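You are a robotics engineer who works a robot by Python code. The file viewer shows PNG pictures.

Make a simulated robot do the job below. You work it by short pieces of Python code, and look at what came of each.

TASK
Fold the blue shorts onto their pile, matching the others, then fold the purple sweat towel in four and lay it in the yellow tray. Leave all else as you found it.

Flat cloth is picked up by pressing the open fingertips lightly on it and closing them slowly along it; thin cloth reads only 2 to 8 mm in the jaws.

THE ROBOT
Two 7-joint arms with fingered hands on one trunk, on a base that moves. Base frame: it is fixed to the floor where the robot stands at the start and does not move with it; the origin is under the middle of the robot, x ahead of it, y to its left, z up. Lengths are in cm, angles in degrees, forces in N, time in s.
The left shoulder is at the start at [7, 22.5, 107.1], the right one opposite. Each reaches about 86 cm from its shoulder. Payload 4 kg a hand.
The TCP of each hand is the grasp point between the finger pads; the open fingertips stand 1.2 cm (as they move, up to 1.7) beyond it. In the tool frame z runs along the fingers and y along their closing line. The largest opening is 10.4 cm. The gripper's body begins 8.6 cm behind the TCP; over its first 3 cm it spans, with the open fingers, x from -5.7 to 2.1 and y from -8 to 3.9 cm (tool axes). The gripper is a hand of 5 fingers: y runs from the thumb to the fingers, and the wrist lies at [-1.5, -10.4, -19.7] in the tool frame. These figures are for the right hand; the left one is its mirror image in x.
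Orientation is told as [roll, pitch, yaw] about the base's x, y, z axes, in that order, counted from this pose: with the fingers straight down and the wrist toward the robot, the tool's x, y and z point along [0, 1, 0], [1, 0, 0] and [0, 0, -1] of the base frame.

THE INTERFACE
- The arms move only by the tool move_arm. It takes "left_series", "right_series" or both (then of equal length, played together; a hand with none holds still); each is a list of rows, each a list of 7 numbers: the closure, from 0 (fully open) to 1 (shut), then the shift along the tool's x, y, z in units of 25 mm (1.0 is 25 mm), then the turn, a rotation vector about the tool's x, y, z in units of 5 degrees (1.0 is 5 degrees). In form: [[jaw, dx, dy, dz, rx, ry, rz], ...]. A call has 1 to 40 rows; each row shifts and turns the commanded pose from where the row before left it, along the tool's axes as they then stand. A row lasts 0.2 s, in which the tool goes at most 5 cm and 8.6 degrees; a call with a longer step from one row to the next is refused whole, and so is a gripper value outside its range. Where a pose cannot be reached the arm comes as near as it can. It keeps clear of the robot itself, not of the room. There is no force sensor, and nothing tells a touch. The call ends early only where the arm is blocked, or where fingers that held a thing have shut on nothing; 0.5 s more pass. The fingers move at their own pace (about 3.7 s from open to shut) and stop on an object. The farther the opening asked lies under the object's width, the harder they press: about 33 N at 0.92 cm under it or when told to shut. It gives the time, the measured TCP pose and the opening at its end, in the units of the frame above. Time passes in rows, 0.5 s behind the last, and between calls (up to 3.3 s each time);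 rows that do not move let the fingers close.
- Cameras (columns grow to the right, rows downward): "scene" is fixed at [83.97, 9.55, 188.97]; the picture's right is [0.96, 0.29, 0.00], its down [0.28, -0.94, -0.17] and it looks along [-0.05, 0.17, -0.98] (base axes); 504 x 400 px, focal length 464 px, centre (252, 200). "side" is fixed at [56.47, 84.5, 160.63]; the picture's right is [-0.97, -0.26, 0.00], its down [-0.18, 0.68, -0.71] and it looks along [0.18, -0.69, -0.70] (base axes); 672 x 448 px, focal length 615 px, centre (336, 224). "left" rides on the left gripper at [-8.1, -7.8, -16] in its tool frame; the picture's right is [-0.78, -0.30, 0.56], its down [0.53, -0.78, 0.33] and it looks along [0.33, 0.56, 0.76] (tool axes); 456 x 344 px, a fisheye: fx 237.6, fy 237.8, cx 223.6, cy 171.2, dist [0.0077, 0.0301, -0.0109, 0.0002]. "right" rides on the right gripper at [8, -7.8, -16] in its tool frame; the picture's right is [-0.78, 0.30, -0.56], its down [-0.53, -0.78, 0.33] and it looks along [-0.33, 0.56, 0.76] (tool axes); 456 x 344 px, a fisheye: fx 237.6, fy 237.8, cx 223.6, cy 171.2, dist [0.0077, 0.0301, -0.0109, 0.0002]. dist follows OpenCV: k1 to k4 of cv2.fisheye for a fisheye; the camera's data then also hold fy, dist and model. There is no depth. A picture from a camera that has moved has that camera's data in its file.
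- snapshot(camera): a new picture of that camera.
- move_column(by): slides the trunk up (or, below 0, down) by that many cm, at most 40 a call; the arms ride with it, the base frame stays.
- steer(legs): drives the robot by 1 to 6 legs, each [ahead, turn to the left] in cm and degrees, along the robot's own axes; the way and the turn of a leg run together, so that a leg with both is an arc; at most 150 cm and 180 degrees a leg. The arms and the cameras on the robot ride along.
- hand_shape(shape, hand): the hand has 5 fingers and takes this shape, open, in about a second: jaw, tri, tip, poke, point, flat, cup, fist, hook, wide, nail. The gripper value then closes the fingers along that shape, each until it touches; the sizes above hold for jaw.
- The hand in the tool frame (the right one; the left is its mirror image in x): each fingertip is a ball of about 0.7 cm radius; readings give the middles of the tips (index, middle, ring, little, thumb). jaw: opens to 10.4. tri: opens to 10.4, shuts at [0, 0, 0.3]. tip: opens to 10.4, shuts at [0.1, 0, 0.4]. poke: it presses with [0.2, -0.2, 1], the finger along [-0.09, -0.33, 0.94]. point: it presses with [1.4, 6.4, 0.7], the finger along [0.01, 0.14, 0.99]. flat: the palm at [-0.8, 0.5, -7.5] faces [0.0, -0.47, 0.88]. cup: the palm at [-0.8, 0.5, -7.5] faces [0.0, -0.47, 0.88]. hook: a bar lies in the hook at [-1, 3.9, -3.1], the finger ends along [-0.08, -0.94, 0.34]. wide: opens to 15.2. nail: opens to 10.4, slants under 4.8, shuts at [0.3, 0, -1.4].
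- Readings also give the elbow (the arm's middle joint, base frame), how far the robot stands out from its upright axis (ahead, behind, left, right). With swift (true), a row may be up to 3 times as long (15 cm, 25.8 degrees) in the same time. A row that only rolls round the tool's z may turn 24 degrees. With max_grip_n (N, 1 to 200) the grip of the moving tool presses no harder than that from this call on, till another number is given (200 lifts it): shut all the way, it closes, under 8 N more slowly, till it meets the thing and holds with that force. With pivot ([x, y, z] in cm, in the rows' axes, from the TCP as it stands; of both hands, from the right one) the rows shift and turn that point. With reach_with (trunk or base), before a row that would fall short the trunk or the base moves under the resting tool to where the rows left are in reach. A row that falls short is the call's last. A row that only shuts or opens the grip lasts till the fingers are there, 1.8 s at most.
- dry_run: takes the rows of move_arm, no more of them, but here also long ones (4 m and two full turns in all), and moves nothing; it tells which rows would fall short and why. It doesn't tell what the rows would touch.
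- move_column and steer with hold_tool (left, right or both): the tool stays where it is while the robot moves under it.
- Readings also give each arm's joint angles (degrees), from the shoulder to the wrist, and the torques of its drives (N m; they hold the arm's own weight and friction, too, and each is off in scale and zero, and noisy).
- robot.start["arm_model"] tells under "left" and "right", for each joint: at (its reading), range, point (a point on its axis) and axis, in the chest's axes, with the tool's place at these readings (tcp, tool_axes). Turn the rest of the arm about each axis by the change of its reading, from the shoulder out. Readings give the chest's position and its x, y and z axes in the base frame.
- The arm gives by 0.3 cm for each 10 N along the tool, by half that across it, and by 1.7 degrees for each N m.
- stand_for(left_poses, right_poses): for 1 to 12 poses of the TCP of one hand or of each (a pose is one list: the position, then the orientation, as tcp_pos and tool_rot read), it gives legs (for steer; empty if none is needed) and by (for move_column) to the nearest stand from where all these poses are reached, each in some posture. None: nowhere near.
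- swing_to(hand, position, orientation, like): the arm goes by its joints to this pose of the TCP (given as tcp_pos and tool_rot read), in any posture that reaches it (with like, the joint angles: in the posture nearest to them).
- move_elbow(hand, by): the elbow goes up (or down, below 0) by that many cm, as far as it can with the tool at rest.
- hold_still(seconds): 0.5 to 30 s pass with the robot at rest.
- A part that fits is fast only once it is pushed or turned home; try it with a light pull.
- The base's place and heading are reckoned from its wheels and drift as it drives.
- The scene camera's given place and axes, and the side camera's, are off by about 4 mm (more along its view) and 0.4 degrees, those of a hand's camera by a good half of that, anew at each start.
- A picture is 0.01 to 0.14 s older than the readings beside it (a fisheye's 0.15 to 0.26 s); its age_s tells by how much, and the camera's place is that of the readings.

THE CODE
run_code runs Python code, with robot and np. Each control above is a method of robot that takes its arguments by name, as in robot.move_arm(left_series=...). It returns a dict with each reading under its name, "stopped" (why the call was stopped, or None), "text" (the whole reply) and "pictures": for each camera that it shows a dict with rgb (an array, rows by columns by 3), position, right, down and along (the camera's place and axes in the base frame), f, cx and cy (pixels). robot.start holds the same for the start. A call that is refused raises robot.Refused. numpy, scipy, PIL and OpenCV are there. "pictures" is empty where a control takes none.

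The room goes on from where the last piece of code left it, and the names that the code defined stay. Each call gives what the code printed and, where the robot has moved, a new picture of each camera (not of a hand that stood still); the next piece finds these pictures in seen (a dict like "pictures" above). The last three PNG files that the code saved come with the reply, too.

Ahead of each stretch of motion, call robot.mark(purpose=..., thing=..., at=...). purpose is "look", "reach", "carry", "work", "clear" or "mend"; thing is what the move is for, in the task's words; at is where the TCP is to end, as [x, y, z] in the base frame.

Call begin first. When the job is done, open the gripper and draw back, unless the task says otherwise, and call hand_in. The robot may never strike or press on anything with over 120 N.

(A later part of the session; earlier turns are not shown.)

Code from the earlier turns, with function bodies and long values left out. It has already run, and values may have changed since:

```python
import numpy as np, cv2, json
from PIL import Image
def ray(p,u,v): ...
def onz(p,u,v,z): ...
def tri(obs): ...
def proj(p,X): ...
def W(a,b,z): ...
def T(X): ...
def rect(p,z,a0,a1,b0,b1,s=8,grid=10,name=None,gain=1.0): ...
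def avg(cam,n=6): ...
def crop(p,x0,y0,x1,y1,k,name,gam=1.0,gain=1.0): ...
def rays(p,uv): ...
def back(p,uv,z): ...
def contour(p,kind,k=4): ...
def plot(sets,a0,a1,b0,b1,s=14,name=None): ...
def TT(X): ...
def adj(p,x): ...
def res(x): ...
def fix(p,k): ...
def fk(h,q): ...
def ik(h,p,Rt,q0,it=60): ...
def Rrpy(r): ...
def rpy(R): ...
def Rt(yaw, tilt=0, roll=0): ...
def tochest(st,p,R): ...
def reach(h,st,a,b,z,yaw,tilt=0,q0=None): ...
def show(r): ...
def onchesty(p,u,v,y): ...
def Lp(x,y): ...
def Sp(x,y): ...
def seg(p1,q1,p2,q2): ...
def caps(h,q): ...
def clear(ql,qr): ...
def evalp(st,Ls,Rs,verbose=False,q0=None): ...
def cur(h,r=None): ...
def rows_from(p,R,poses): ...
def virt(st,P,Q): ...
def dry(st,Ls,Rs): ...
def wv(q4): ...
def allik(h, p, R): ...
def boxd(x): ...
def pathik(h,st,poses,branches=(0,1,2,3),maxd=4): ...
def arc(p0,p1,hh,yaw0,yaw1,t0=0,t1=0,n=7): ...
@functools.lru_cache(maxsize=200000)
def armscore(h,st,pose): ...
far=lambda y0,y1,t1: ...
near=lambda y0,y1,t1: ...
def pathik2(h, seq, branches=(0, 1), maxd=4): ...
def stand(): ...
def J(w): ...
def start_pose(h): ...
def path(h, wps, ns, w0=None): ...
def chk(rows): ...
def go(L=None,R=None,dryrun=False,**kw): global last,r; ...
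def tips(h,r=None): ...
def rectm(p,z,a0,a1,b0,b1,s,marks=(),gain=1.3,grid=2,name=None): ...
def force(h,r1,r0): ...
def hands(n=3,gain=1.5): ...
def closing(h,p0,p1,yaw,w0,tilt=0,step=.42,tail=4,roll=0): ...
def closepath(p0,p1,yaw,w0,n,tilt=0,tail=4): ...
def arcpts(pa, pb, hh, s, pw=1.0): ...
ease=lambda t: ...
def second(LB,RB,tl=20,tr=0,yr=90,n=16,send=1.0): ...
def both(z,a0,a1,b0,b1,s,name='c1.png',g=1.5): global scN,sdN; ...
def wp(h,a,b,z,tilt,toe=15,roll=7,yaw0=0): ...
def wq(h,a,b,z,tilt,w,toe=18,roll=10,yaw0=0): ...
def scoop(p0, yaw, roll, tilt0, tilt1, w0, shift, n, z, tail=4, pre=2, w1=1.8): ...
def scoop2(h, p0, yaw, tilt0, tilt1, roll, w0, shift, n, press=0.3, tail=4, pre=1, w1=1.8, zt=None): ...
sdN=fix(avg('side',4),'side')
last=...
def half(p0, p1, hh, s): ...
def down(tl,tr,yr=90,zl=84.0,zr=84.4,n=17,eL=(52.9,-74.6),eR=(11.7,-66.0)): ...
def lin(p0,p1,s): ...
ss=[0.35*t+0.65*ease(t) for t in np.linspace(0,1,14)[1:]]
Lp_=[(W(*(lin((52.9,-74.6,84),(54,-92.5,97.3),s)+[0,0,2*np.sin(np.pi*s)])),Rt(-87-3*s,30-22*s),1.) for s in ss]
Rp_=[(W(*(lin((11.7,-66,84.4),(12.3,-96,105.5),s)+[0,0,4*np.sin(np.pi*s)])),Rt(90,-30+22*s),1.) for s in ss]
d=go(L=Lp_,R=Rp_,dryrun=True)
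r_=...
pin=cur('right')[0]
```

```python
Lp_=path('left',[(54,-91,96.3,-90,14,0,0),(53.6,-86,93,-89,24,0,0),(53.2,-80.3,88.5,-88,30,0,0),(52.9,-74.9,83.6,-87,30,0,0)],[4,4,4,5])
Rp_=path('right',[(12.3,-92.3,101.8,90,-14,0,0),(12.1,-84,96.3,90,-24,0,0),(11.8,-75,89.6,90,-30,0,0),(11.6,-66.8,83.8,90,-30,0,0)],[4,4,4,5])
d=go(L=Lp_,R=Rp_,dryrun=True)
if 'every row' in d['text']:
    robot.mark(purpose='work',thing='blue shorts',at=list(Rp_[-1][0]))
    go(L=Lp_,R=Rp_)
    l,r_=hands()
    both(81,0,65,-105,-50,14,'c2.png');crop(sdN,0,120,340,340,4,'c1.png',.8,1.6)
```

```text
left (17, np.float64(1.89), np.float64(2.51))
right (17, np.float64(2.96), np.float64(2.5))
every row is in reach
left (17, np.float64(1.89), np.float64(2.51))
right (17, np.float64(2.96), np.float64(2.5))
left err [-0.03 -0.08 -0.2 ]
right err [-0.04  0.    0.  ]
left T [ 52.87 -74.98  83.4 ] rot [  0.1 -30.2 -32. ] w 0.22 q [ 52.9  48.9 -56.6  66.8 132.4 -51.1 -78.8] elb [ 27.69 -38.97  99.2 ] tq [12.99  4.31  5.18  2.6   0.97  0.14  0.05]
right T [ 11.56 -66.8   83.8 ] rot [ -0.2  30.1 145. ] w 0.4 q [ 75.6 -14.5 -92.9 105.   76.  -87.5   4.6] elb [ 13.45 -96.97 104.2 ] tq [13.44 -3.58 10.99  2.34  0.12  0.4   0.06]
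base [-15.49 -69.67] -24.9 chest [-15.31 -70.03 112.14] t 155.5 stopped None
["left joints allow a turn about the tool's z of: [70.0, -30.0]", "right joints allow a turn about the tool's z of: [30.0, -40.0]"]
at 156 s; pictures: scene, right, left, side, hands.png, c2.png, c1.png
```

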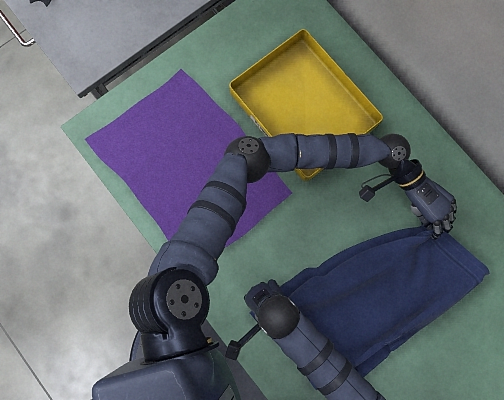

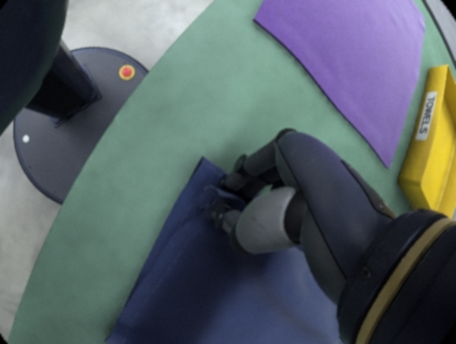

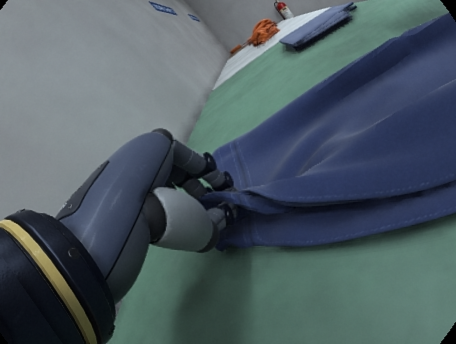

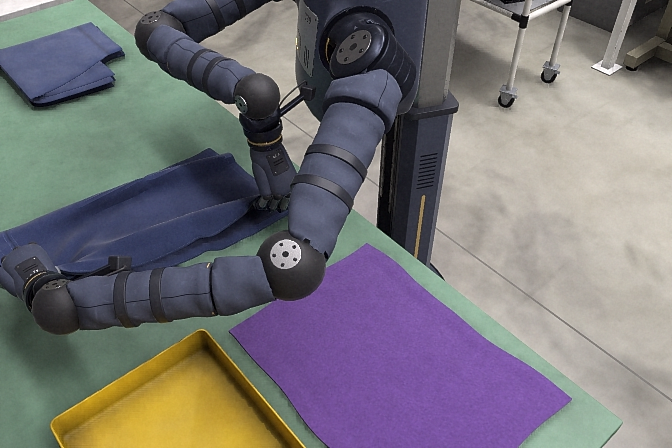

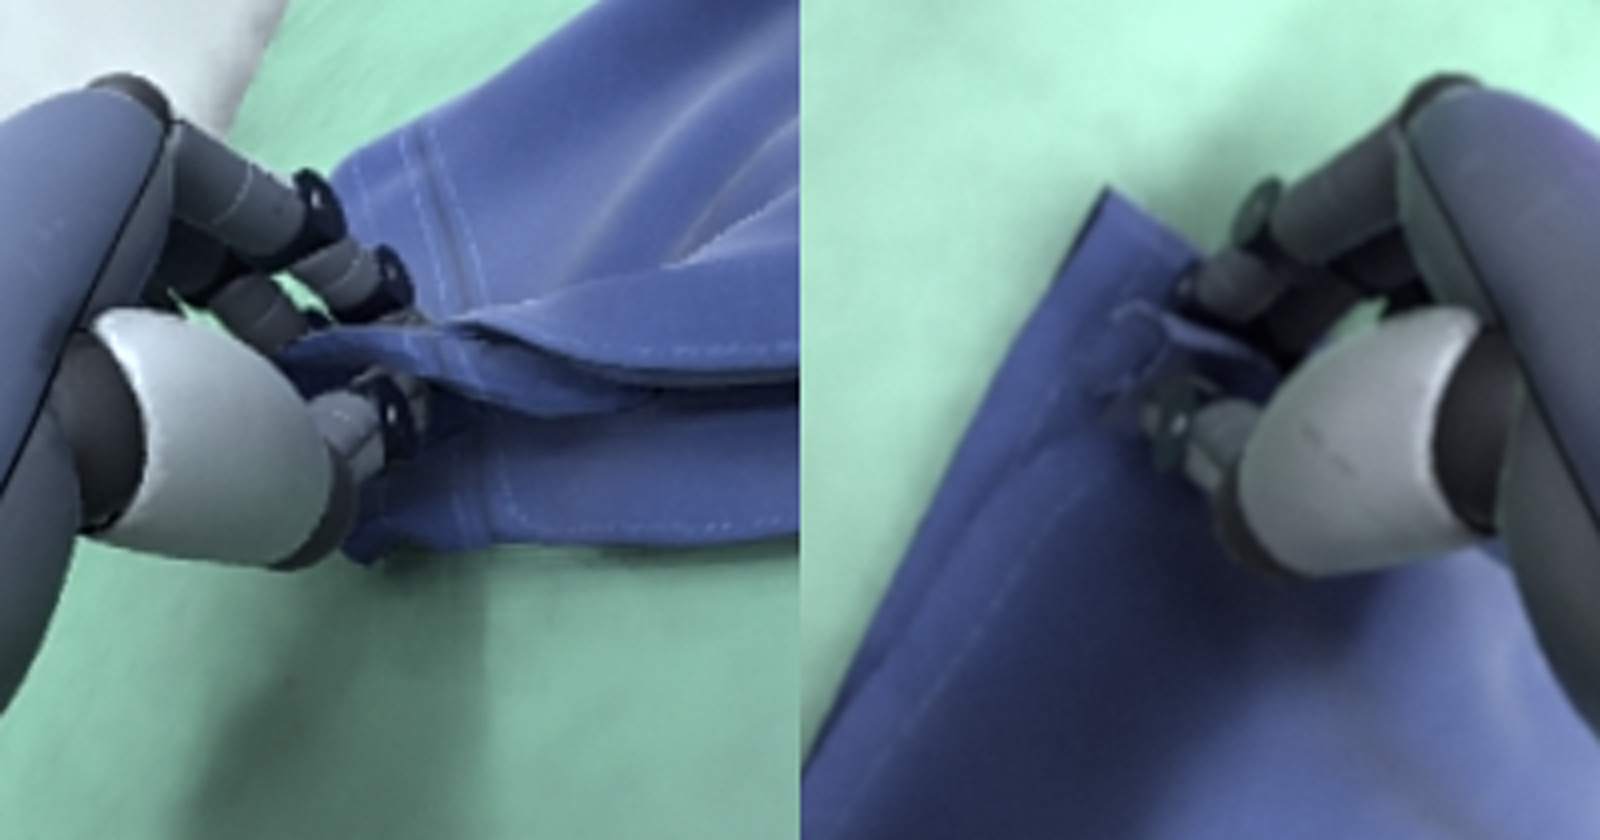

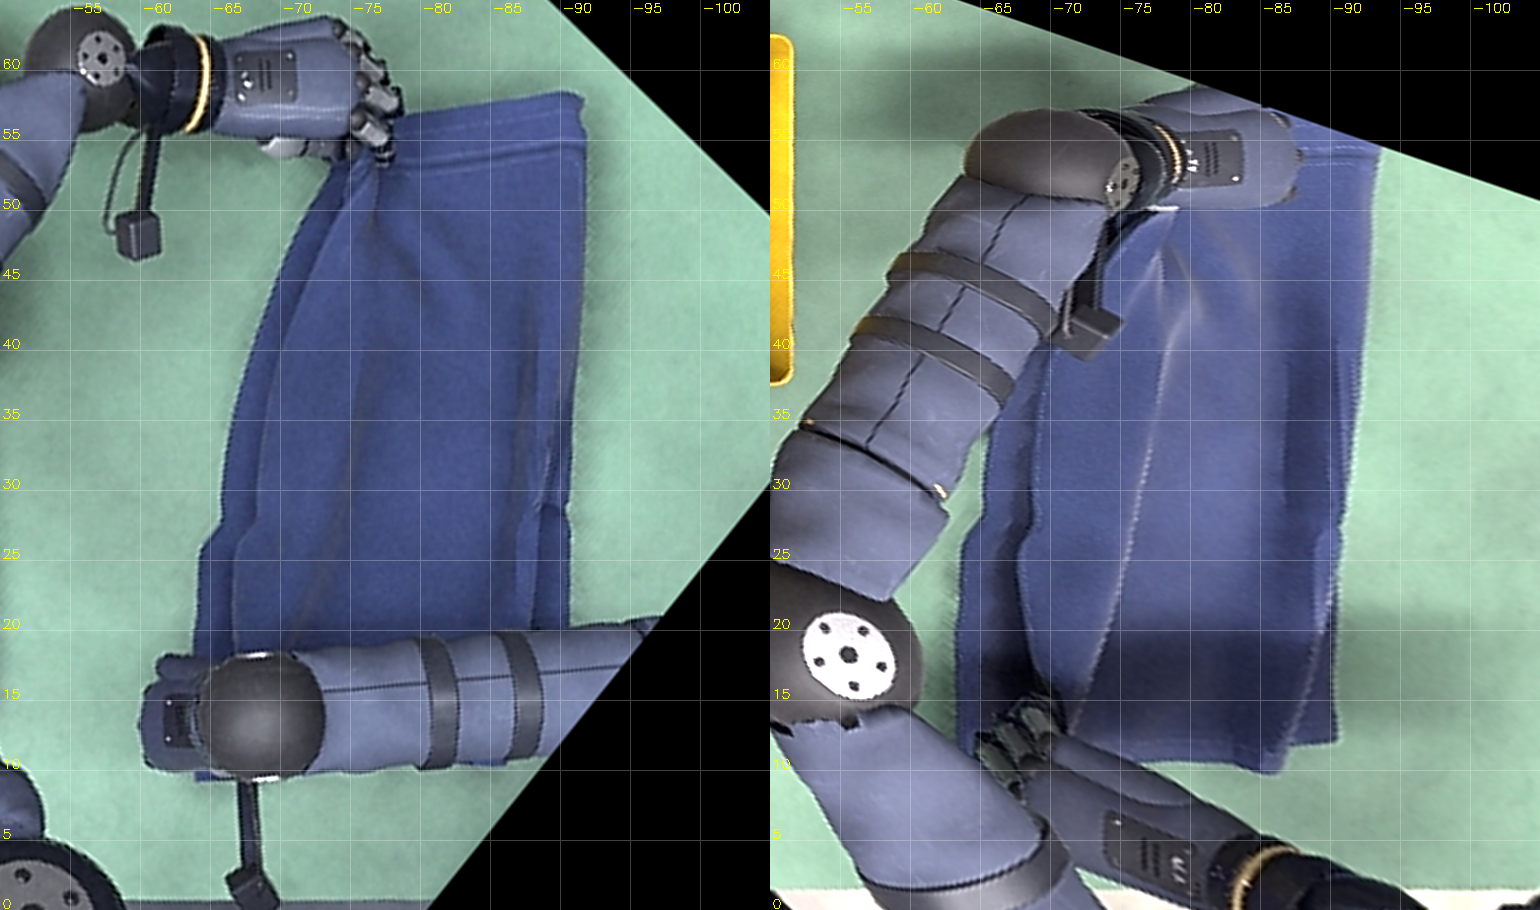

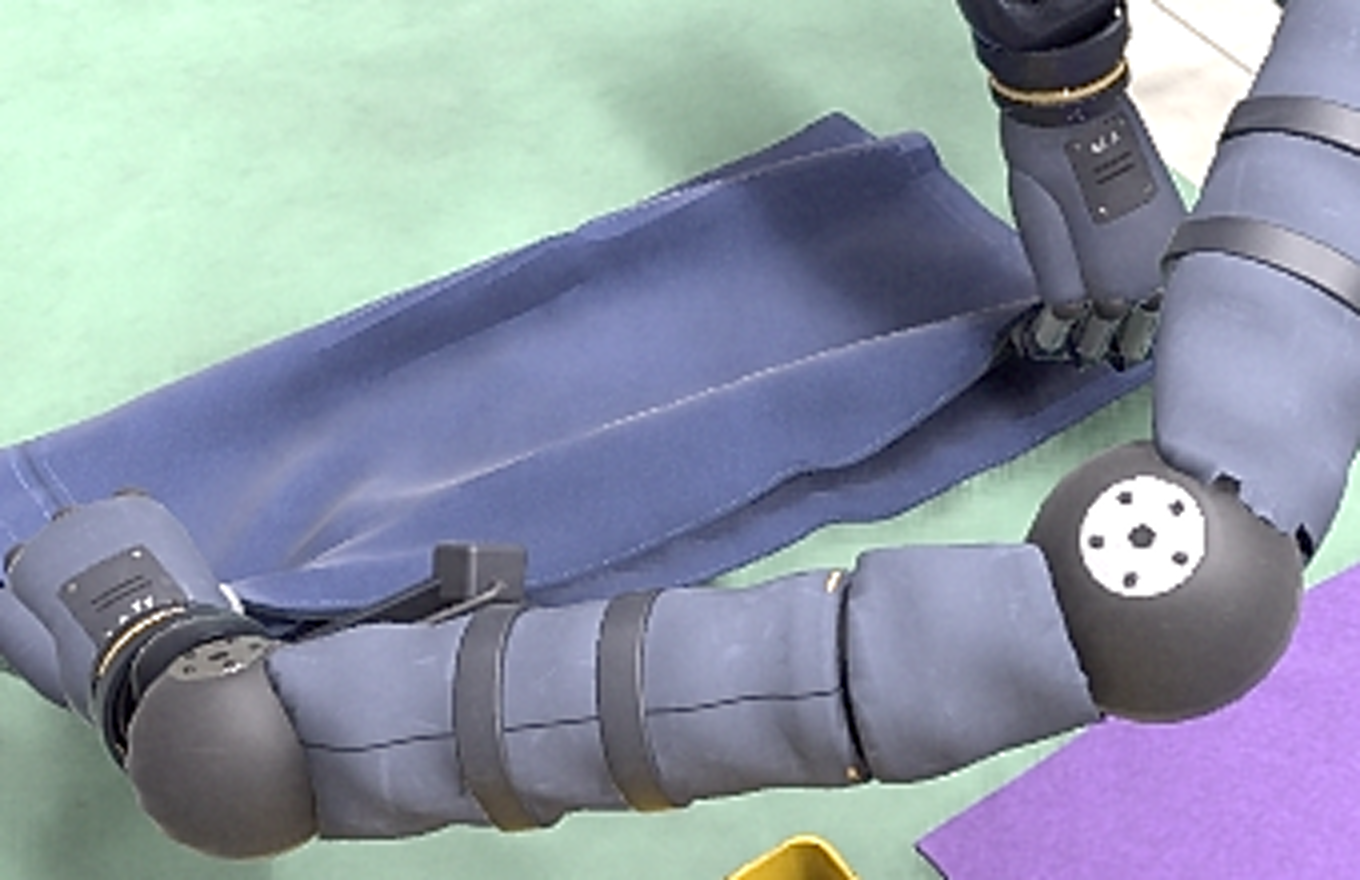

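```python
import inspect
print(stand(), cur('left'), cur('right'))
```

```text
(-15.309478751915078, -70.03273777559079, -24.868087954262343, 112.14) (array([119.74,  33.02,  83.4 ]), array([[ 0.53,  0.73,  0.43],
       [ 0.85, -0.46, -0.27],
       [ 0.  ,  0.5 , -0.86]])) (array([89.45,  3.77, 83.8 ]), array([[-0.57, -0.71,  0.41],
       [-0.82,  0.5 , -0.28],
       [-0.  , -0.5 , -0.87]]))
at 156 s; pictures: none, as the robot has not moved
```

```python
both(80.5,-5,70,-105,-50,9,'c1.png')
Image.fromarray(cv2.resize(np.clip(sdN['rgb']*1.3,0,255).astype(np.uint8),None,fx=2,fy=2,interpolation=cv2.INTER_CUBIC)).save('s1.png')
l,r_=hands()
show(last)
```

```text
left T [ 52.87 -74.98  83.4 ] rot [  0.1 -30.2 -32. ] w 0.22 q [ 52.9  48.9 -56.6  66.8 132.4 -51.1 -78.8] elb [ 27.69 -38.97  99.2 ] tq [12.99  4.31  5.18  2.6   0.97  0.14  0.05]
right T [ 11.56 -66.8   83.8 ] rot [ -0.2  30.1 145. ] w 0.4 q [ 75.6 -14.5 -92.9 105.   76.  -87.5   4.6] elb [ 13.45 -96.97 104.2 ] tq [13.44 -3.58 10.99  2.34  0.12  0.4   0.06]
base [-15.49 -69.67] -24.9 chest [-15.31 -70.03 112.14] t 155.5 stopped None
at 156 s; pictures: c1.png, s1.png, hands.png
```

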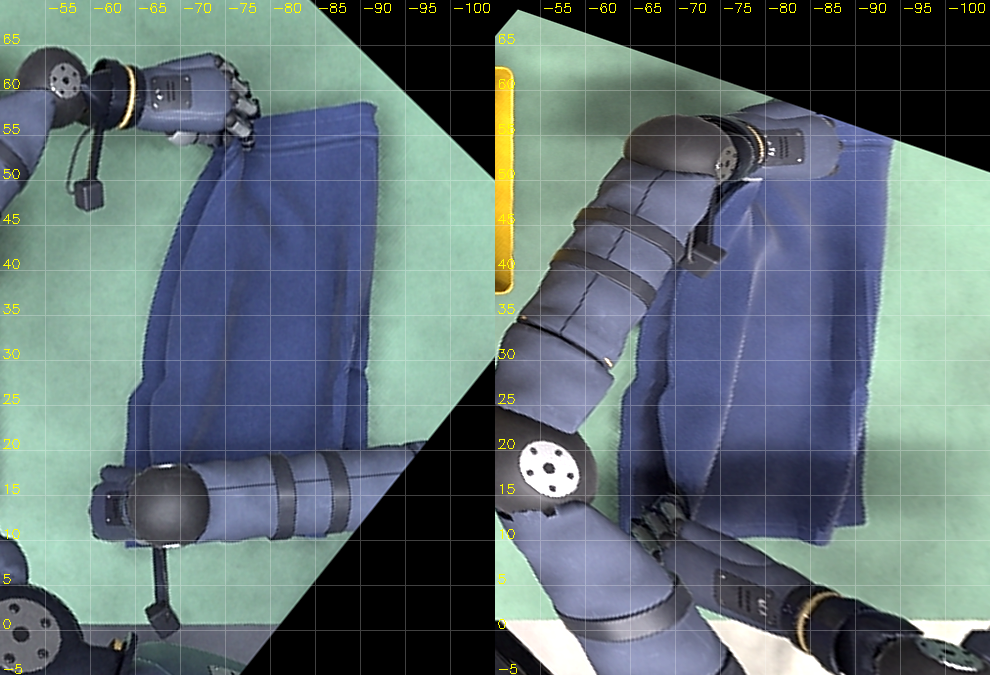

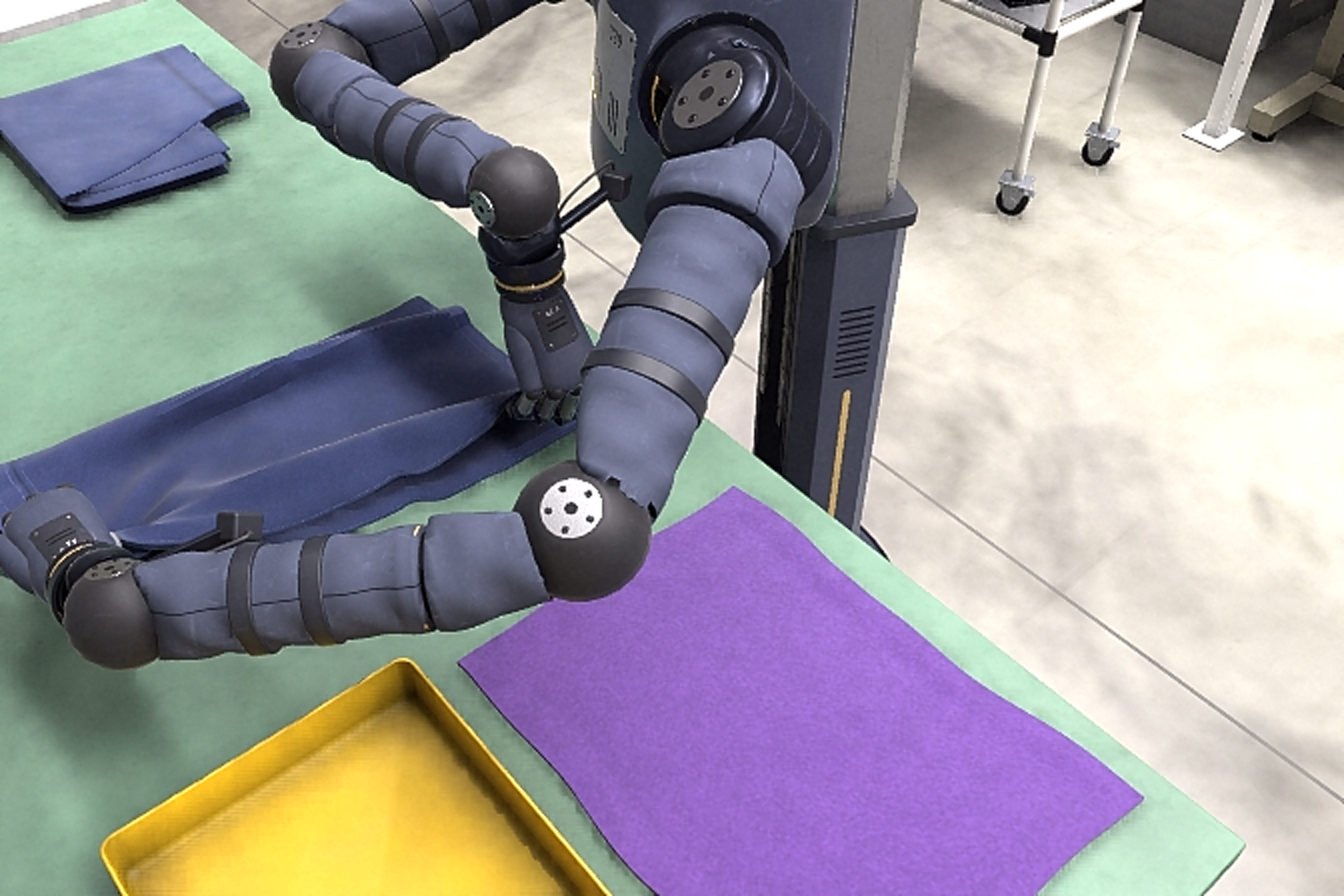

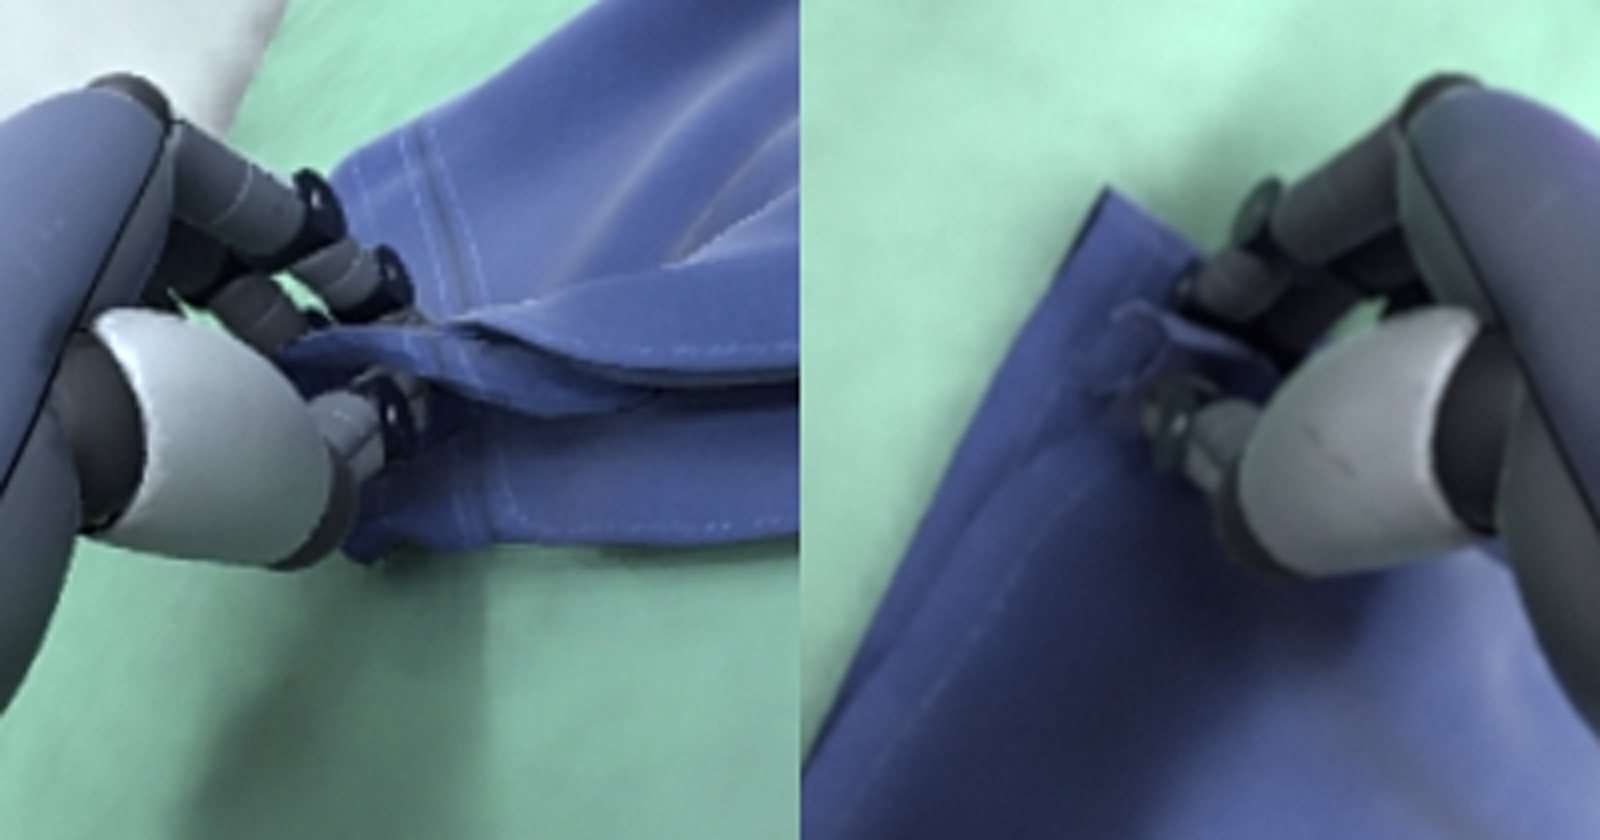

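```python
L=path('left',[(52.9,-74.2,82.8,-87,30,0.2),(52.9,-73.2,83.3,-87,30,3.5),(52.9,-69.5,84.6,-86,26,4.5),(50,-64,93,-62,10,6.5)],[2,6,3,6])
R=path('right',[(11.6,-65.9,83.2,90,-30,0.4),(11.6,-64.9,83.7,90,-30,3.5),(11.6,-61.5,85.2,89,-26,4.5),(14,-62,94,70,-8,6.5)],[2,6,3,6])
L=[(p,q,1.0 if i<2 else j) for i,(p,q,j) in enumerate(L)];R=[(p,q,1.0 if i<2 else j) for i,(p,q,j) in enumerate(R)]
d=go(L=L,R=R,dryrun=True)
if 'every row' in d['text']:
    robot.mark(purpose='clear',thing='blue shorts',at=[float(x) for x in L[-1][0]])
    go(L=L,R=R)
    both(80.5,-5,70,-105,-50,9,'c1.png')
    Image.fromarray(cv2.resize(np.clip(sdN['rgb']*1.3,0,255).astype(np.uint8),None,fx=2,fy=2,interpolation=cv2.INTER_CUBIC)).save('s1.png')
```

```text
left (17, np.float64(2.21), np.float64(4.8))
right (17, np.float64(2.16), np.float64(4.35))
right hand would fall short: row 11 (row 11: the arm would meet the robot's body; short by 1.1 cm and 1.0 degrees; another posture of the arm reaches the last pose; with reach_with the robot looks for a place from which the rows are in reach)
at 156 s; pictures: scene, side
```

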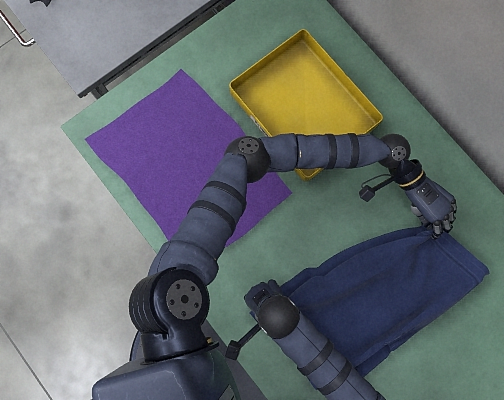

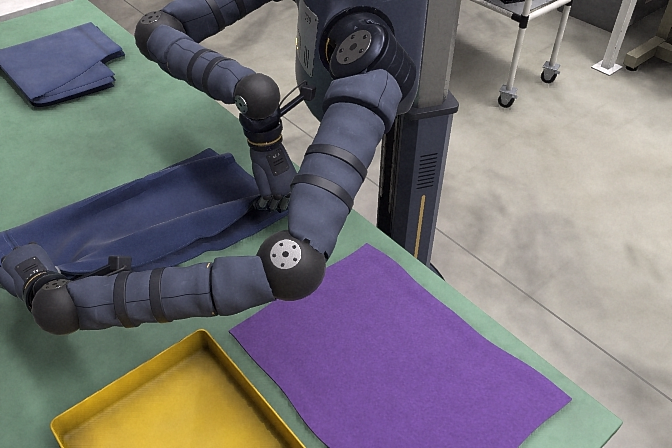

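```python
for k,(wp3,wp4) in enumerate([((11.8,-62.8,85.6,85,-24,4.5),(18,-64,94,62,-6,6.5)),((12,-63.6,85.8,83,-22,4.5),(20,-66,94,58,-4,6.5))]):
    R=path('right',[(11.6,-65.9,83.2,90,-30,0.4),(11.6,-64.9,83.7,88,-29,3.5),wp3,wp4],[2,6,3,6])
    R=[(p,q,1.0 if i<2 else j) for i,(p,q,j) in enumerate(R)]
    d=go(L=L,R=R,dryrun=True)
    if 'every row' in d['text']:
        robot.mark(purpose='clear',thing='blue shorts',at=[float(x) for x in L[-1][0]])
        go(L=L,R=R)
        both(80.5,-5,70,-105,-50,9,'c1.png')
        Image.fromarray(cv2.resize(np.clip(sdN['rgb']*1.3,0,255).astype(np.uint8),None,fx=2,fy=2,interpolation=cv2.INTER_CUBIC)).save('s1.png')
        break
```

```text
left (17, np.float64(2.21), np.float64(4.8))
right (17, np.float64(2.5), np.float64(4.86))
every row is in reach
left (17, np.float64(2.21), np.float64(4.8))
right (17, np.float64(2.5), np.float64(4.86))
left err [-0.   -0.   -0.12]
right err [-0.   -0.01  0.05]
left T [ 50.   -64.    92.88] rot [  0.  -10.1  -6.5] w 6.6 q [ 72.1  73.8 -71.3  99.7  97.3 -46.3 -16.4] elb [ 23.28 -28.76 109.4 ] tq [ 9.05  2.71  5.99  0.57  0.4   0.73 -0.04]
right T [ 18.   -64.01  94.05] rot [ -0.1   5.8 117.3] w 6.4 q [ 91.8  -4.3 -86.6 110.   77.5 -65.   30.6] elb [  13.15 -103.02  113.3 ] tq [14.77 -0.66 11.39  0.59 -0.24  0.58 -0.01]
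base [-15.49 -69.67] -24.9 chest [-15.32 -70.02 112.17] t 159.7 stopped None
["left joints allow a turn about the tool's z of: [150.0, -180.0]", "right joints allow a turn about the tool's z of: [60.0, -80.0]"]
at 160 s; pictures: scene, right, left, side, c1.png, s1.png
```

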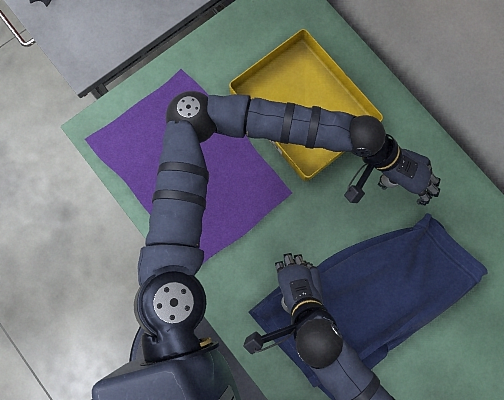

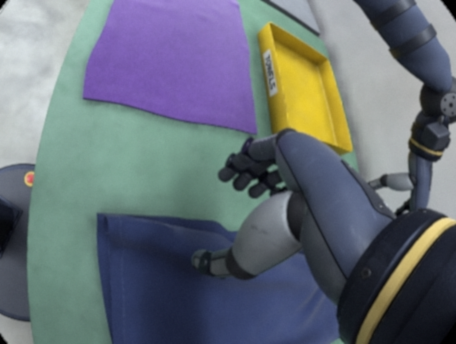

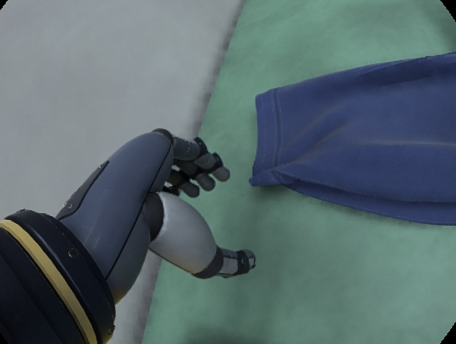

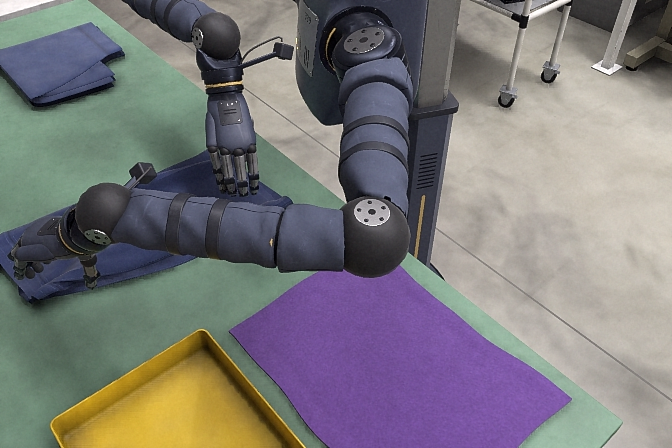

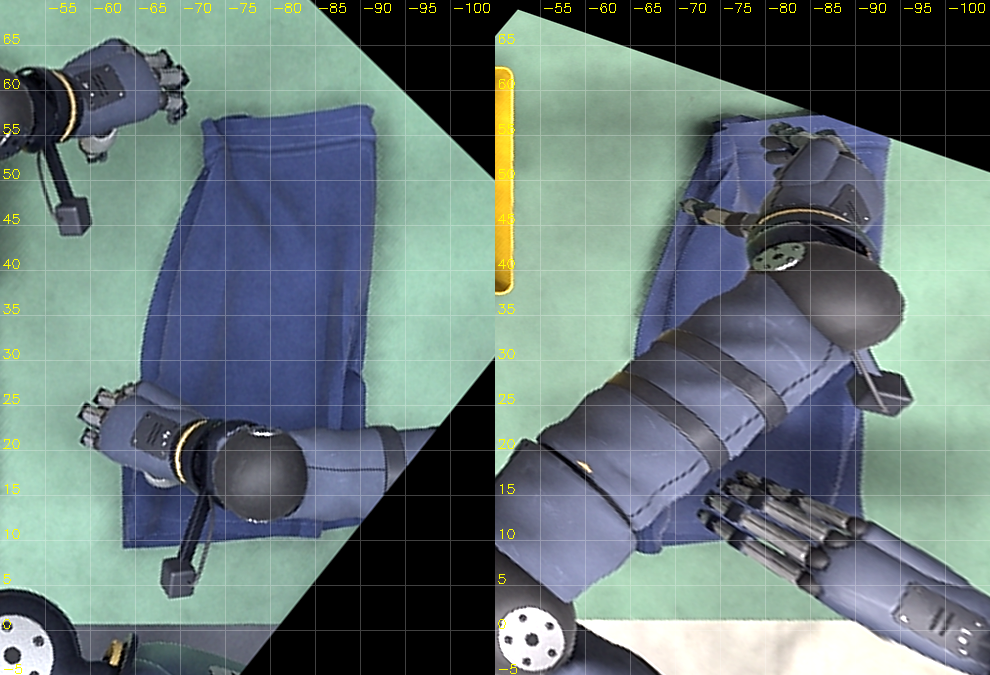

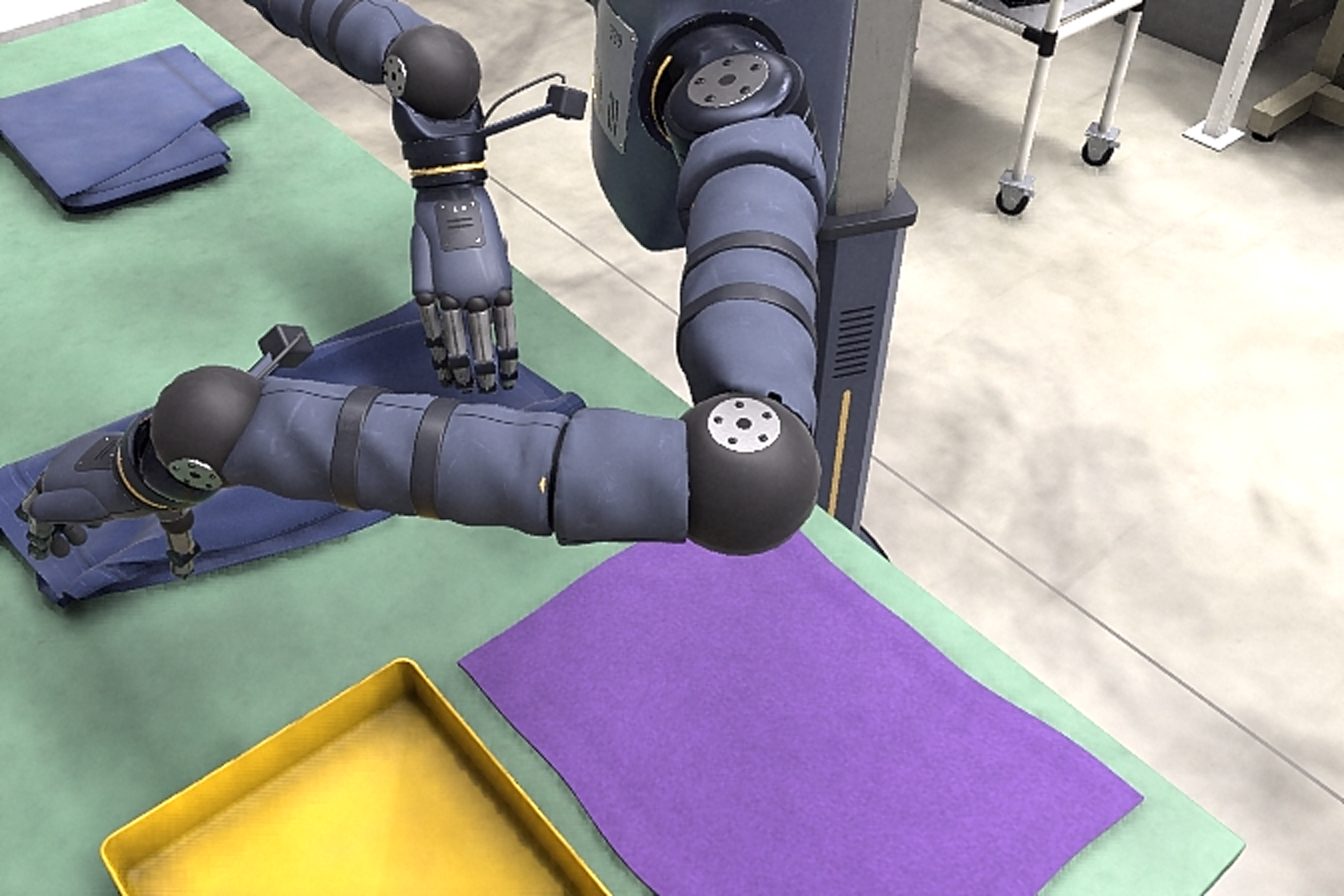

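```python
l=avg('left',5);r_=avg('right',5)
i1=rect(l,80.7,25,65,-100,-60,18,grid=5,gain=1.9)
i2=rect(fix(avg('scene',5),'scene'),80.7,25,65,-100,-60,18,grid=5,gain=2.0)
Image.fromarray(np.hstack([i1,i2])).save('c1.png')
crop(l,230,60,456,240,6,'c2.png',1.0,2.0)
sdN=fix(avg('side',5),'side')
crop(sdN,0,10,140,120,9,'c3.png',1.0,1.7)
```

```text
at 160 s; pictures: c1.png, c2.png, c3.png
```

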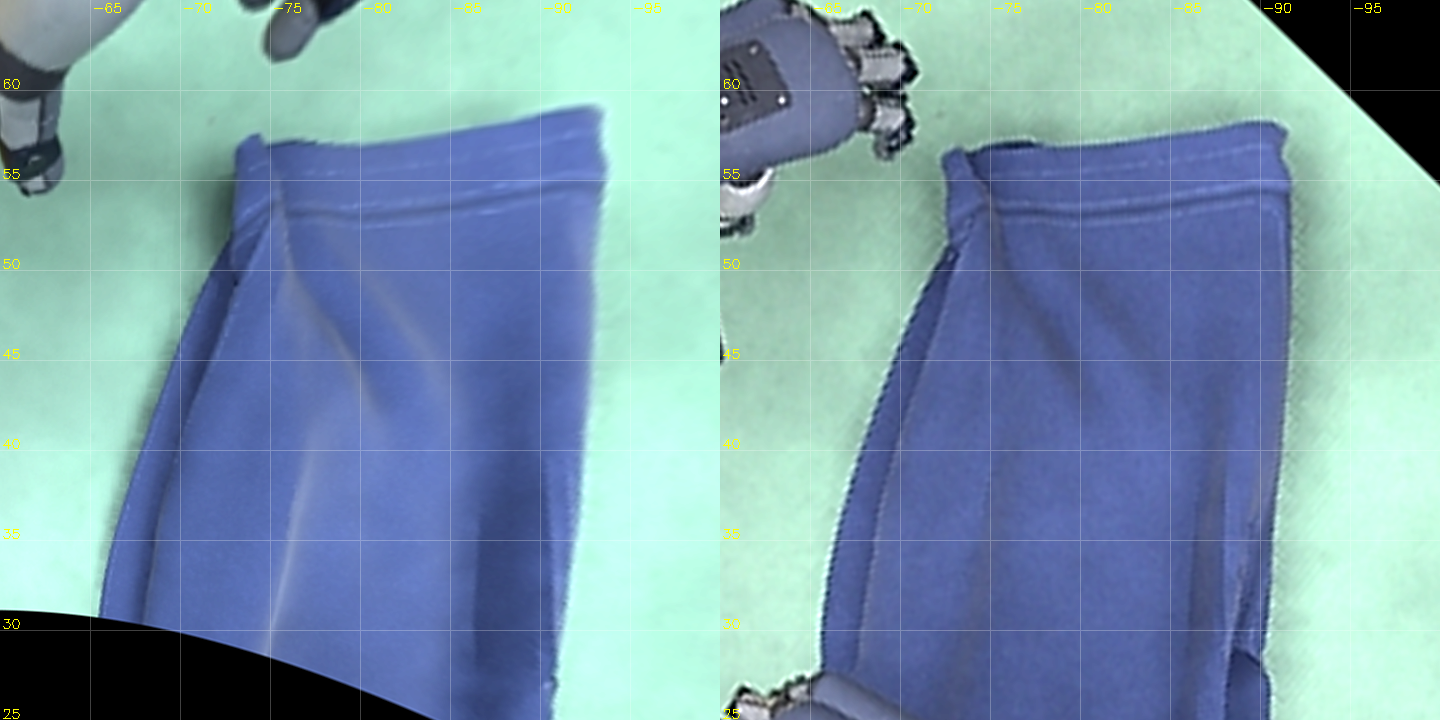

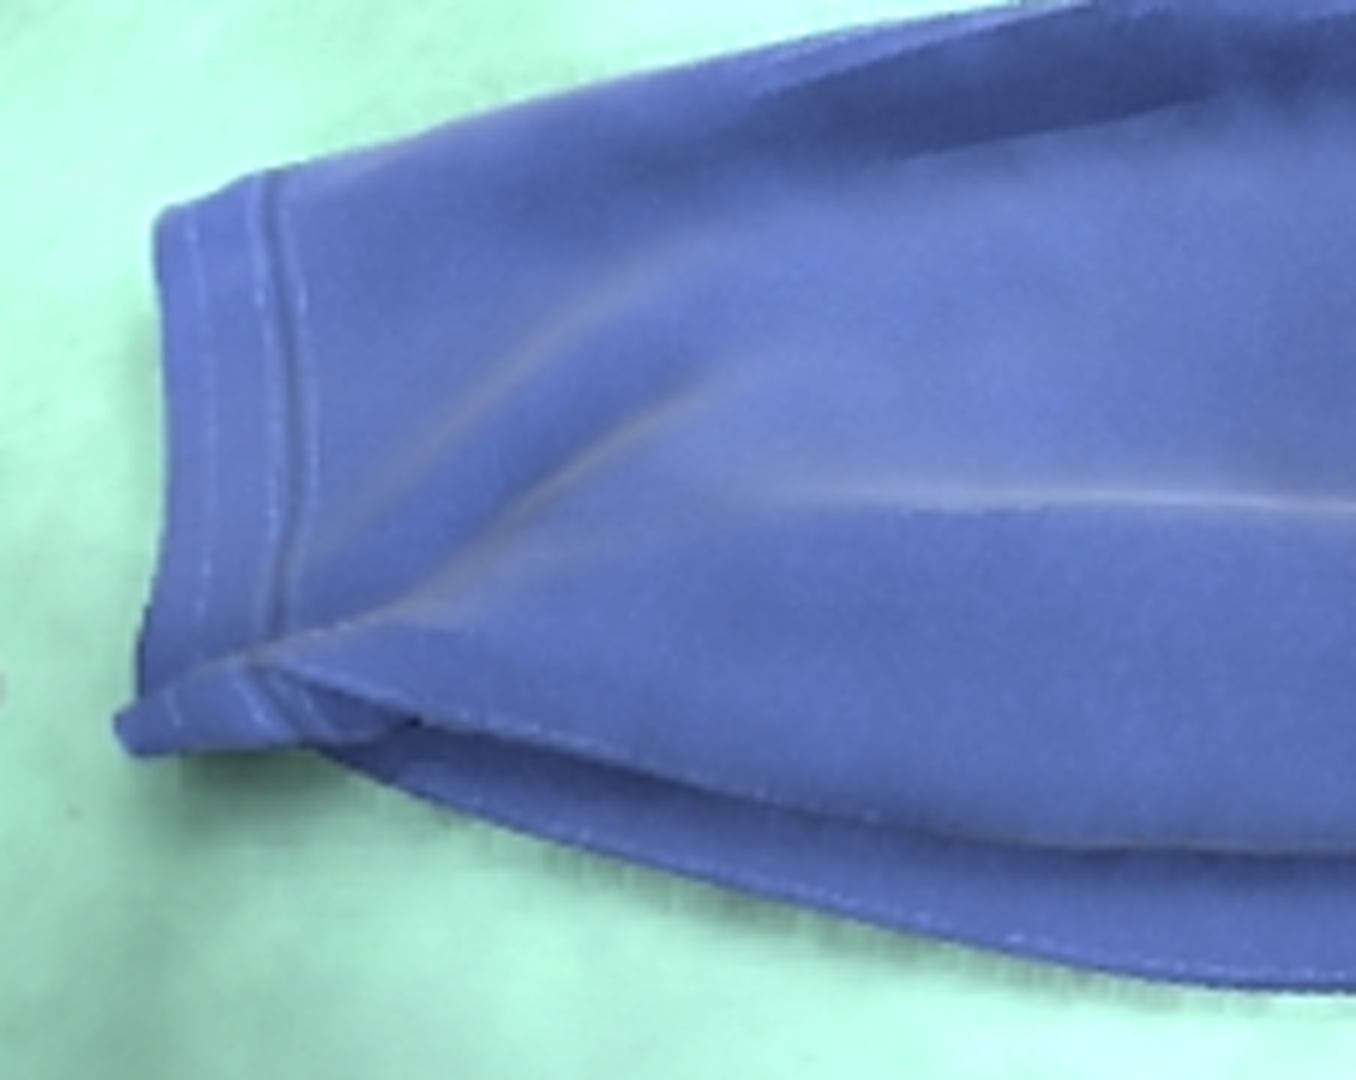

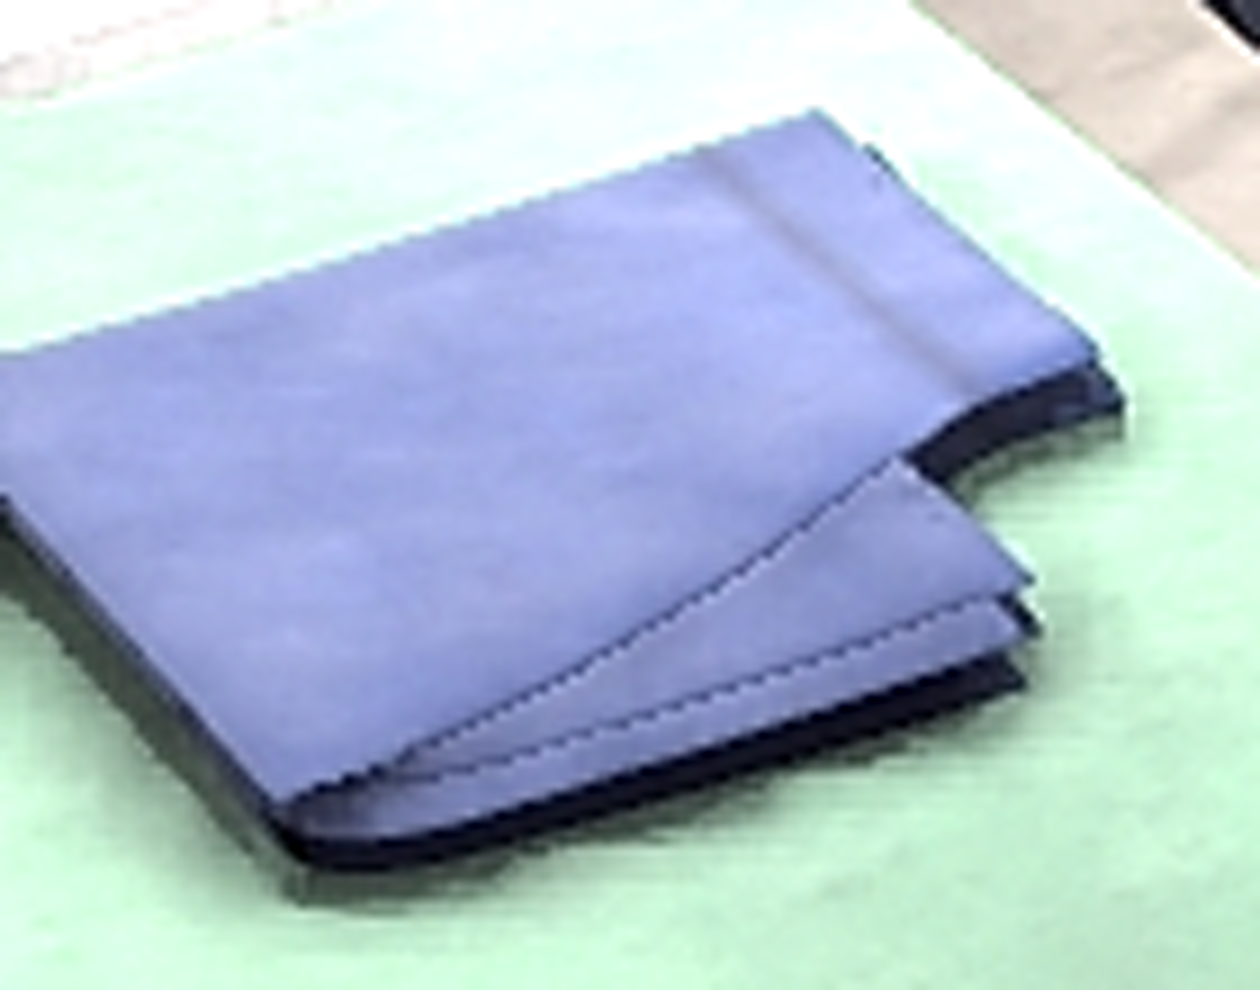

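```python
print([k for k in last.keys()])
for h in ['left','right']:
    p,Rm=cur(h)
    k=[k for k in last if 'fingertips' in k and h in k][0]
    print(h,last[h+'_grip_width'],np.round((np.array(last[k])-p)@Rm,2))
```

```text
['stopped', 'text', 't', 'left_tcp_pos', 'left_tool_rot', 'left_grip_width', 'left_shape', 'left_fingertips', 'left_joint angles', 'left_joint torques', 'left_elbow', 'right_tcp_pos', 'right_tool_rot', 'right_grip_width', 'right_shape', 'right_fingertips', 'right_joint angles', 'right_joint torques', 'right_elbow', "left joints allow a turn about the tool's z of", "right joints allow a turn about the tool's z of", 'trunk travel left (down, up)', 'robot x, y, heading', 'stands out', 'chest position', 'chest axes', 'pictures']
left 6.6 [[ -45.11 -119.87   72.59]
 [ -44.95 -118.19   72.81]
 [ -44.73 -116.6    73.56]
 [ -44.4  -115.49   75.05]
 [ -53.04 -118.31   72.99]]
right 6.4 [[83.39 44.67 89.38]
 [84.87 45.55 89.43]
 [86.29 46.29 89.7 ]
 [87.66 47.33 90.83]
 [87.58 37.94 90.26]]
at 160 s; pictures: none, as the robot has not moved
```

```python
print(last['left_fingertips'],last['right_fingertips'])
tp=np.array(last['right_fingertips'])
for roll in [0,4,8,11,14]:
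    print(roll,np.round((tp@Rt(0,0,roll).T)[:,2],2))
def q6(h,a,b,z,tilt,toe,roll):
    s=1 if h=='right' else -1
    return (a,b,z,s*toe,tilt,s*roll)
for st in [(-15.5,-69.7,-5,112),(-15.5,-69.7,-10,112),(-15.5,-69.7,-15,112),(-13,-70.5,-10,112),(-13,-70.5,-15,112),(-15.5,-69.7,-10,108)]:
    out=[]
    for h,b in(('left',-75.9),('right',-88.3)):
        ps=[q6(h,53,b,88,0,10,12),q6(h,53,b,81.5,0,10,12),q6(h,50,b,81.5,0,10,12),q6(h,45,b,93,-5,10,12),q6(h,36,b,97,0,10,12)]
        out.append(pathik(h,st,ps,(0,)))
    print(st,out[0][0],out[1][0],[clear(a,b) for a,b in zip(out[0][1],out[1][1])] if out[0][1] and out[1][1] else None)
for st in [(-35,-68,-5,112),(-35,-66.5,-10,112),(-35,-65,-15,112),(-38,-66,-10,112)]:
    out=[]
    for h,b in(('left',-75.9),('right',-88.3)):
        ps=[q6(h,20,b,95,5,10,12),q6(h,15,b,89,20,10,12),q6(h,9,b,83.5,35,10,12),q6(h,0,b,84,35,10,12)]
        out.append(pathik(h,st,ps,(0,)))
    print(st,out[0][0],out[1][0],[clear(a,b) for a,b in zip(out[0][1],out[1][1])] if out[0][1] and out[1][1] else None)
```

```text
[[-0.62, 4.03, 0.39], [1.08, 4.0, 0.47], [2.79, 4.02, 0.01], [4.17, 4.2, -1.26], [0.08, -4.03, 0.27]] [[0.63, 3.93, 0.47], [-1.08, 4.02, 0.33], [-2.67, 4.0, -0.02], [-4.31, 4.19, -1.25], [0.02, -4.02, 0.27]]
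0 [-0.47 -0.33  0.02  1.25 -0.27]
4 [-0.42 -0.4  -0.17  0.95 -0.27]
8 [-0.38 -0.48 -0.35  0.64 -0.26]
11 [-0.34 -0.53 -0.49  0.4  -0.26]
14 [-0.3  -0.58 -0.63  0.17 -0.26]
(-15.5, -69.7, -5, 112) 32.6 28.4 [(np.float64(1.2), np.float64(8.4)), (np.float64(1.2), np.float64(8.0)), (np.float64(1.2), np.float64(8.4)), (np.float64(0.7), np.float64(9.0)), (np.float64(1.2), np.float64(9.6))]
(-15.5, -69.7, -10, 112) 28.0 32.8 [(np.float64(1.2), np.float64(9.2)), (np.float64(1.2), np.float64(8.9)), (np.float64(1.2), np.float64(9.4)), (np.float64(0.7), np.float64(10.0)), (np.float64(1.2), np.float64(10.3))]
(-15.5, -69.7, -15, 112) 23.6 35.5 [(np.float64(1.2), np.float64(8.1)), (np.float64(1.2), np.float64(7.7)), (np.float64(1.2), np.float64(8.5)), (np.float64(0.7), np.float64(9.5)), (np.float64(1.2), np.float64(10.8))]
(-13, -70.5, -10, 112) 22.6 27.2 [(np.float64(1.2), np.float64(9.7)), (np.float64(1.2), np.float64(9.4)), (np.float64(1.2), np.float64(9.7)), (np.float64(0.7), np.float64(10.3)), (np.float64(1.2), np.float64(10.2))]
(-13, -70.5, -15, 112) 18.3 31.7 [(np.float64(1.2), np.float64(8.6)), (np.float64(1.2), np.float64(8.2)), (np.float64(1.2), np.float64(8.9)), (np.float64(0.7), np.float64(9.8)), (np.float64(1.2), np.float64(10.4))]
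(-15.5, -69.7, -10, 108) 29.5 34.2 [(np.float64(1.2), np.float64(9.3)), (np.float64(1.2), np.float64(9.2)), (np.float64(1.2), np.float64(9.6)), (np.float64(0.7), np.float64(9.8)), (np.float64(1.2), np.float64(10.3))]
(-35, -68, -5, 112) 1.8 -1.8 [(np.float64(1.7), np.float64(9.3)), (np.float64(3.1), np.float64(9.1)), (np.float64(4.2), np.float64(8.1)), (np.float64(4.2), np.float64(2.0))]
(-35, -66.5, -10, 112) -0.5 1.0 [(np.float64(1.7), np.float64(9.2)), (np.float64(3.1), np.float64(8.7)), (np.float64(4.2), np.float64(7.2)), (np.float64(4.2), np.float64(2.0))]
(-35, -65, -15, 112) -1.9 4.2 [(np.float64(1.7), np.float64(9.7)), (np.float64(3.1), np.float64(8.6)), (np.float64(4.2), np.float64(7.0)), (np.float64(4.2), np.float64(2.1))]
(-38, -66, -10, 112) 4.3 4.8 [(np.float64(1.7), np.float64(9.6)), (np.float64(3.1), np.float64(9.4)), (np.float64(4.2), np.float64(8.5)), (np.float64(4.2), np.float64(4.8))]
at 160 s; pictures: none, as the robot has not moved
```

```python
def w7(h,a,b,z,tilt,w,toe=10,roll=11):
    s=1 if h=='right' else -1
    return (a,b,z,s*toe,tilt,w,s*roll)
L=path('left',[w7('left',51,-74.5,90,0,6.2)],[16])
R=path('right',[(32,-79,95,35,-2,6.2,6),w7('right',49,-88.5,90,0,6.2)],[8,8])
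d=go(L=L,R=R,dryrun=True)
st=(-15.4,-69.7,-7,112.15)
d2=dry(st,[q6('left',51,-74.5,90,0,10,11),q6('left',52.5,-75.9,81.5,0,10,11),q6('left',49.5,-75.5,81.5,0,10,11)],[q6('right',49,-88.5,90,0,10,11),q6('right',53.5,-88.3,81.5,0,10,11),q6('right',50.5,-88.5,81.5,0,10,11)])
print(d2['text'][:600])
```

```text
left (16, np.float64(0.69), np.float64(3.31))
right (16, np.float64(2.71), np.float64(3.54))
every row is in reach
every row is in reach
left fingertips at the last pose, as now bent (base frame): [[135.6, 15.6, 81.2], [134.8, 17.1, 80.9], [134.0, 18.7, 80.9], [133.5, 20.2, 81.9], [128.1, 12.6, 81.2]]
right fingertips at the last pose, as now bent (base frame): [[142.6, 8.0, 81.2], [143.9, 6.9, 80.9], [145.1, 5.8, 81.0], [146.6, 4.7, 81.9], [137.7, 1.8, 81.2]]
at 160 s; pictures: scene, side
```

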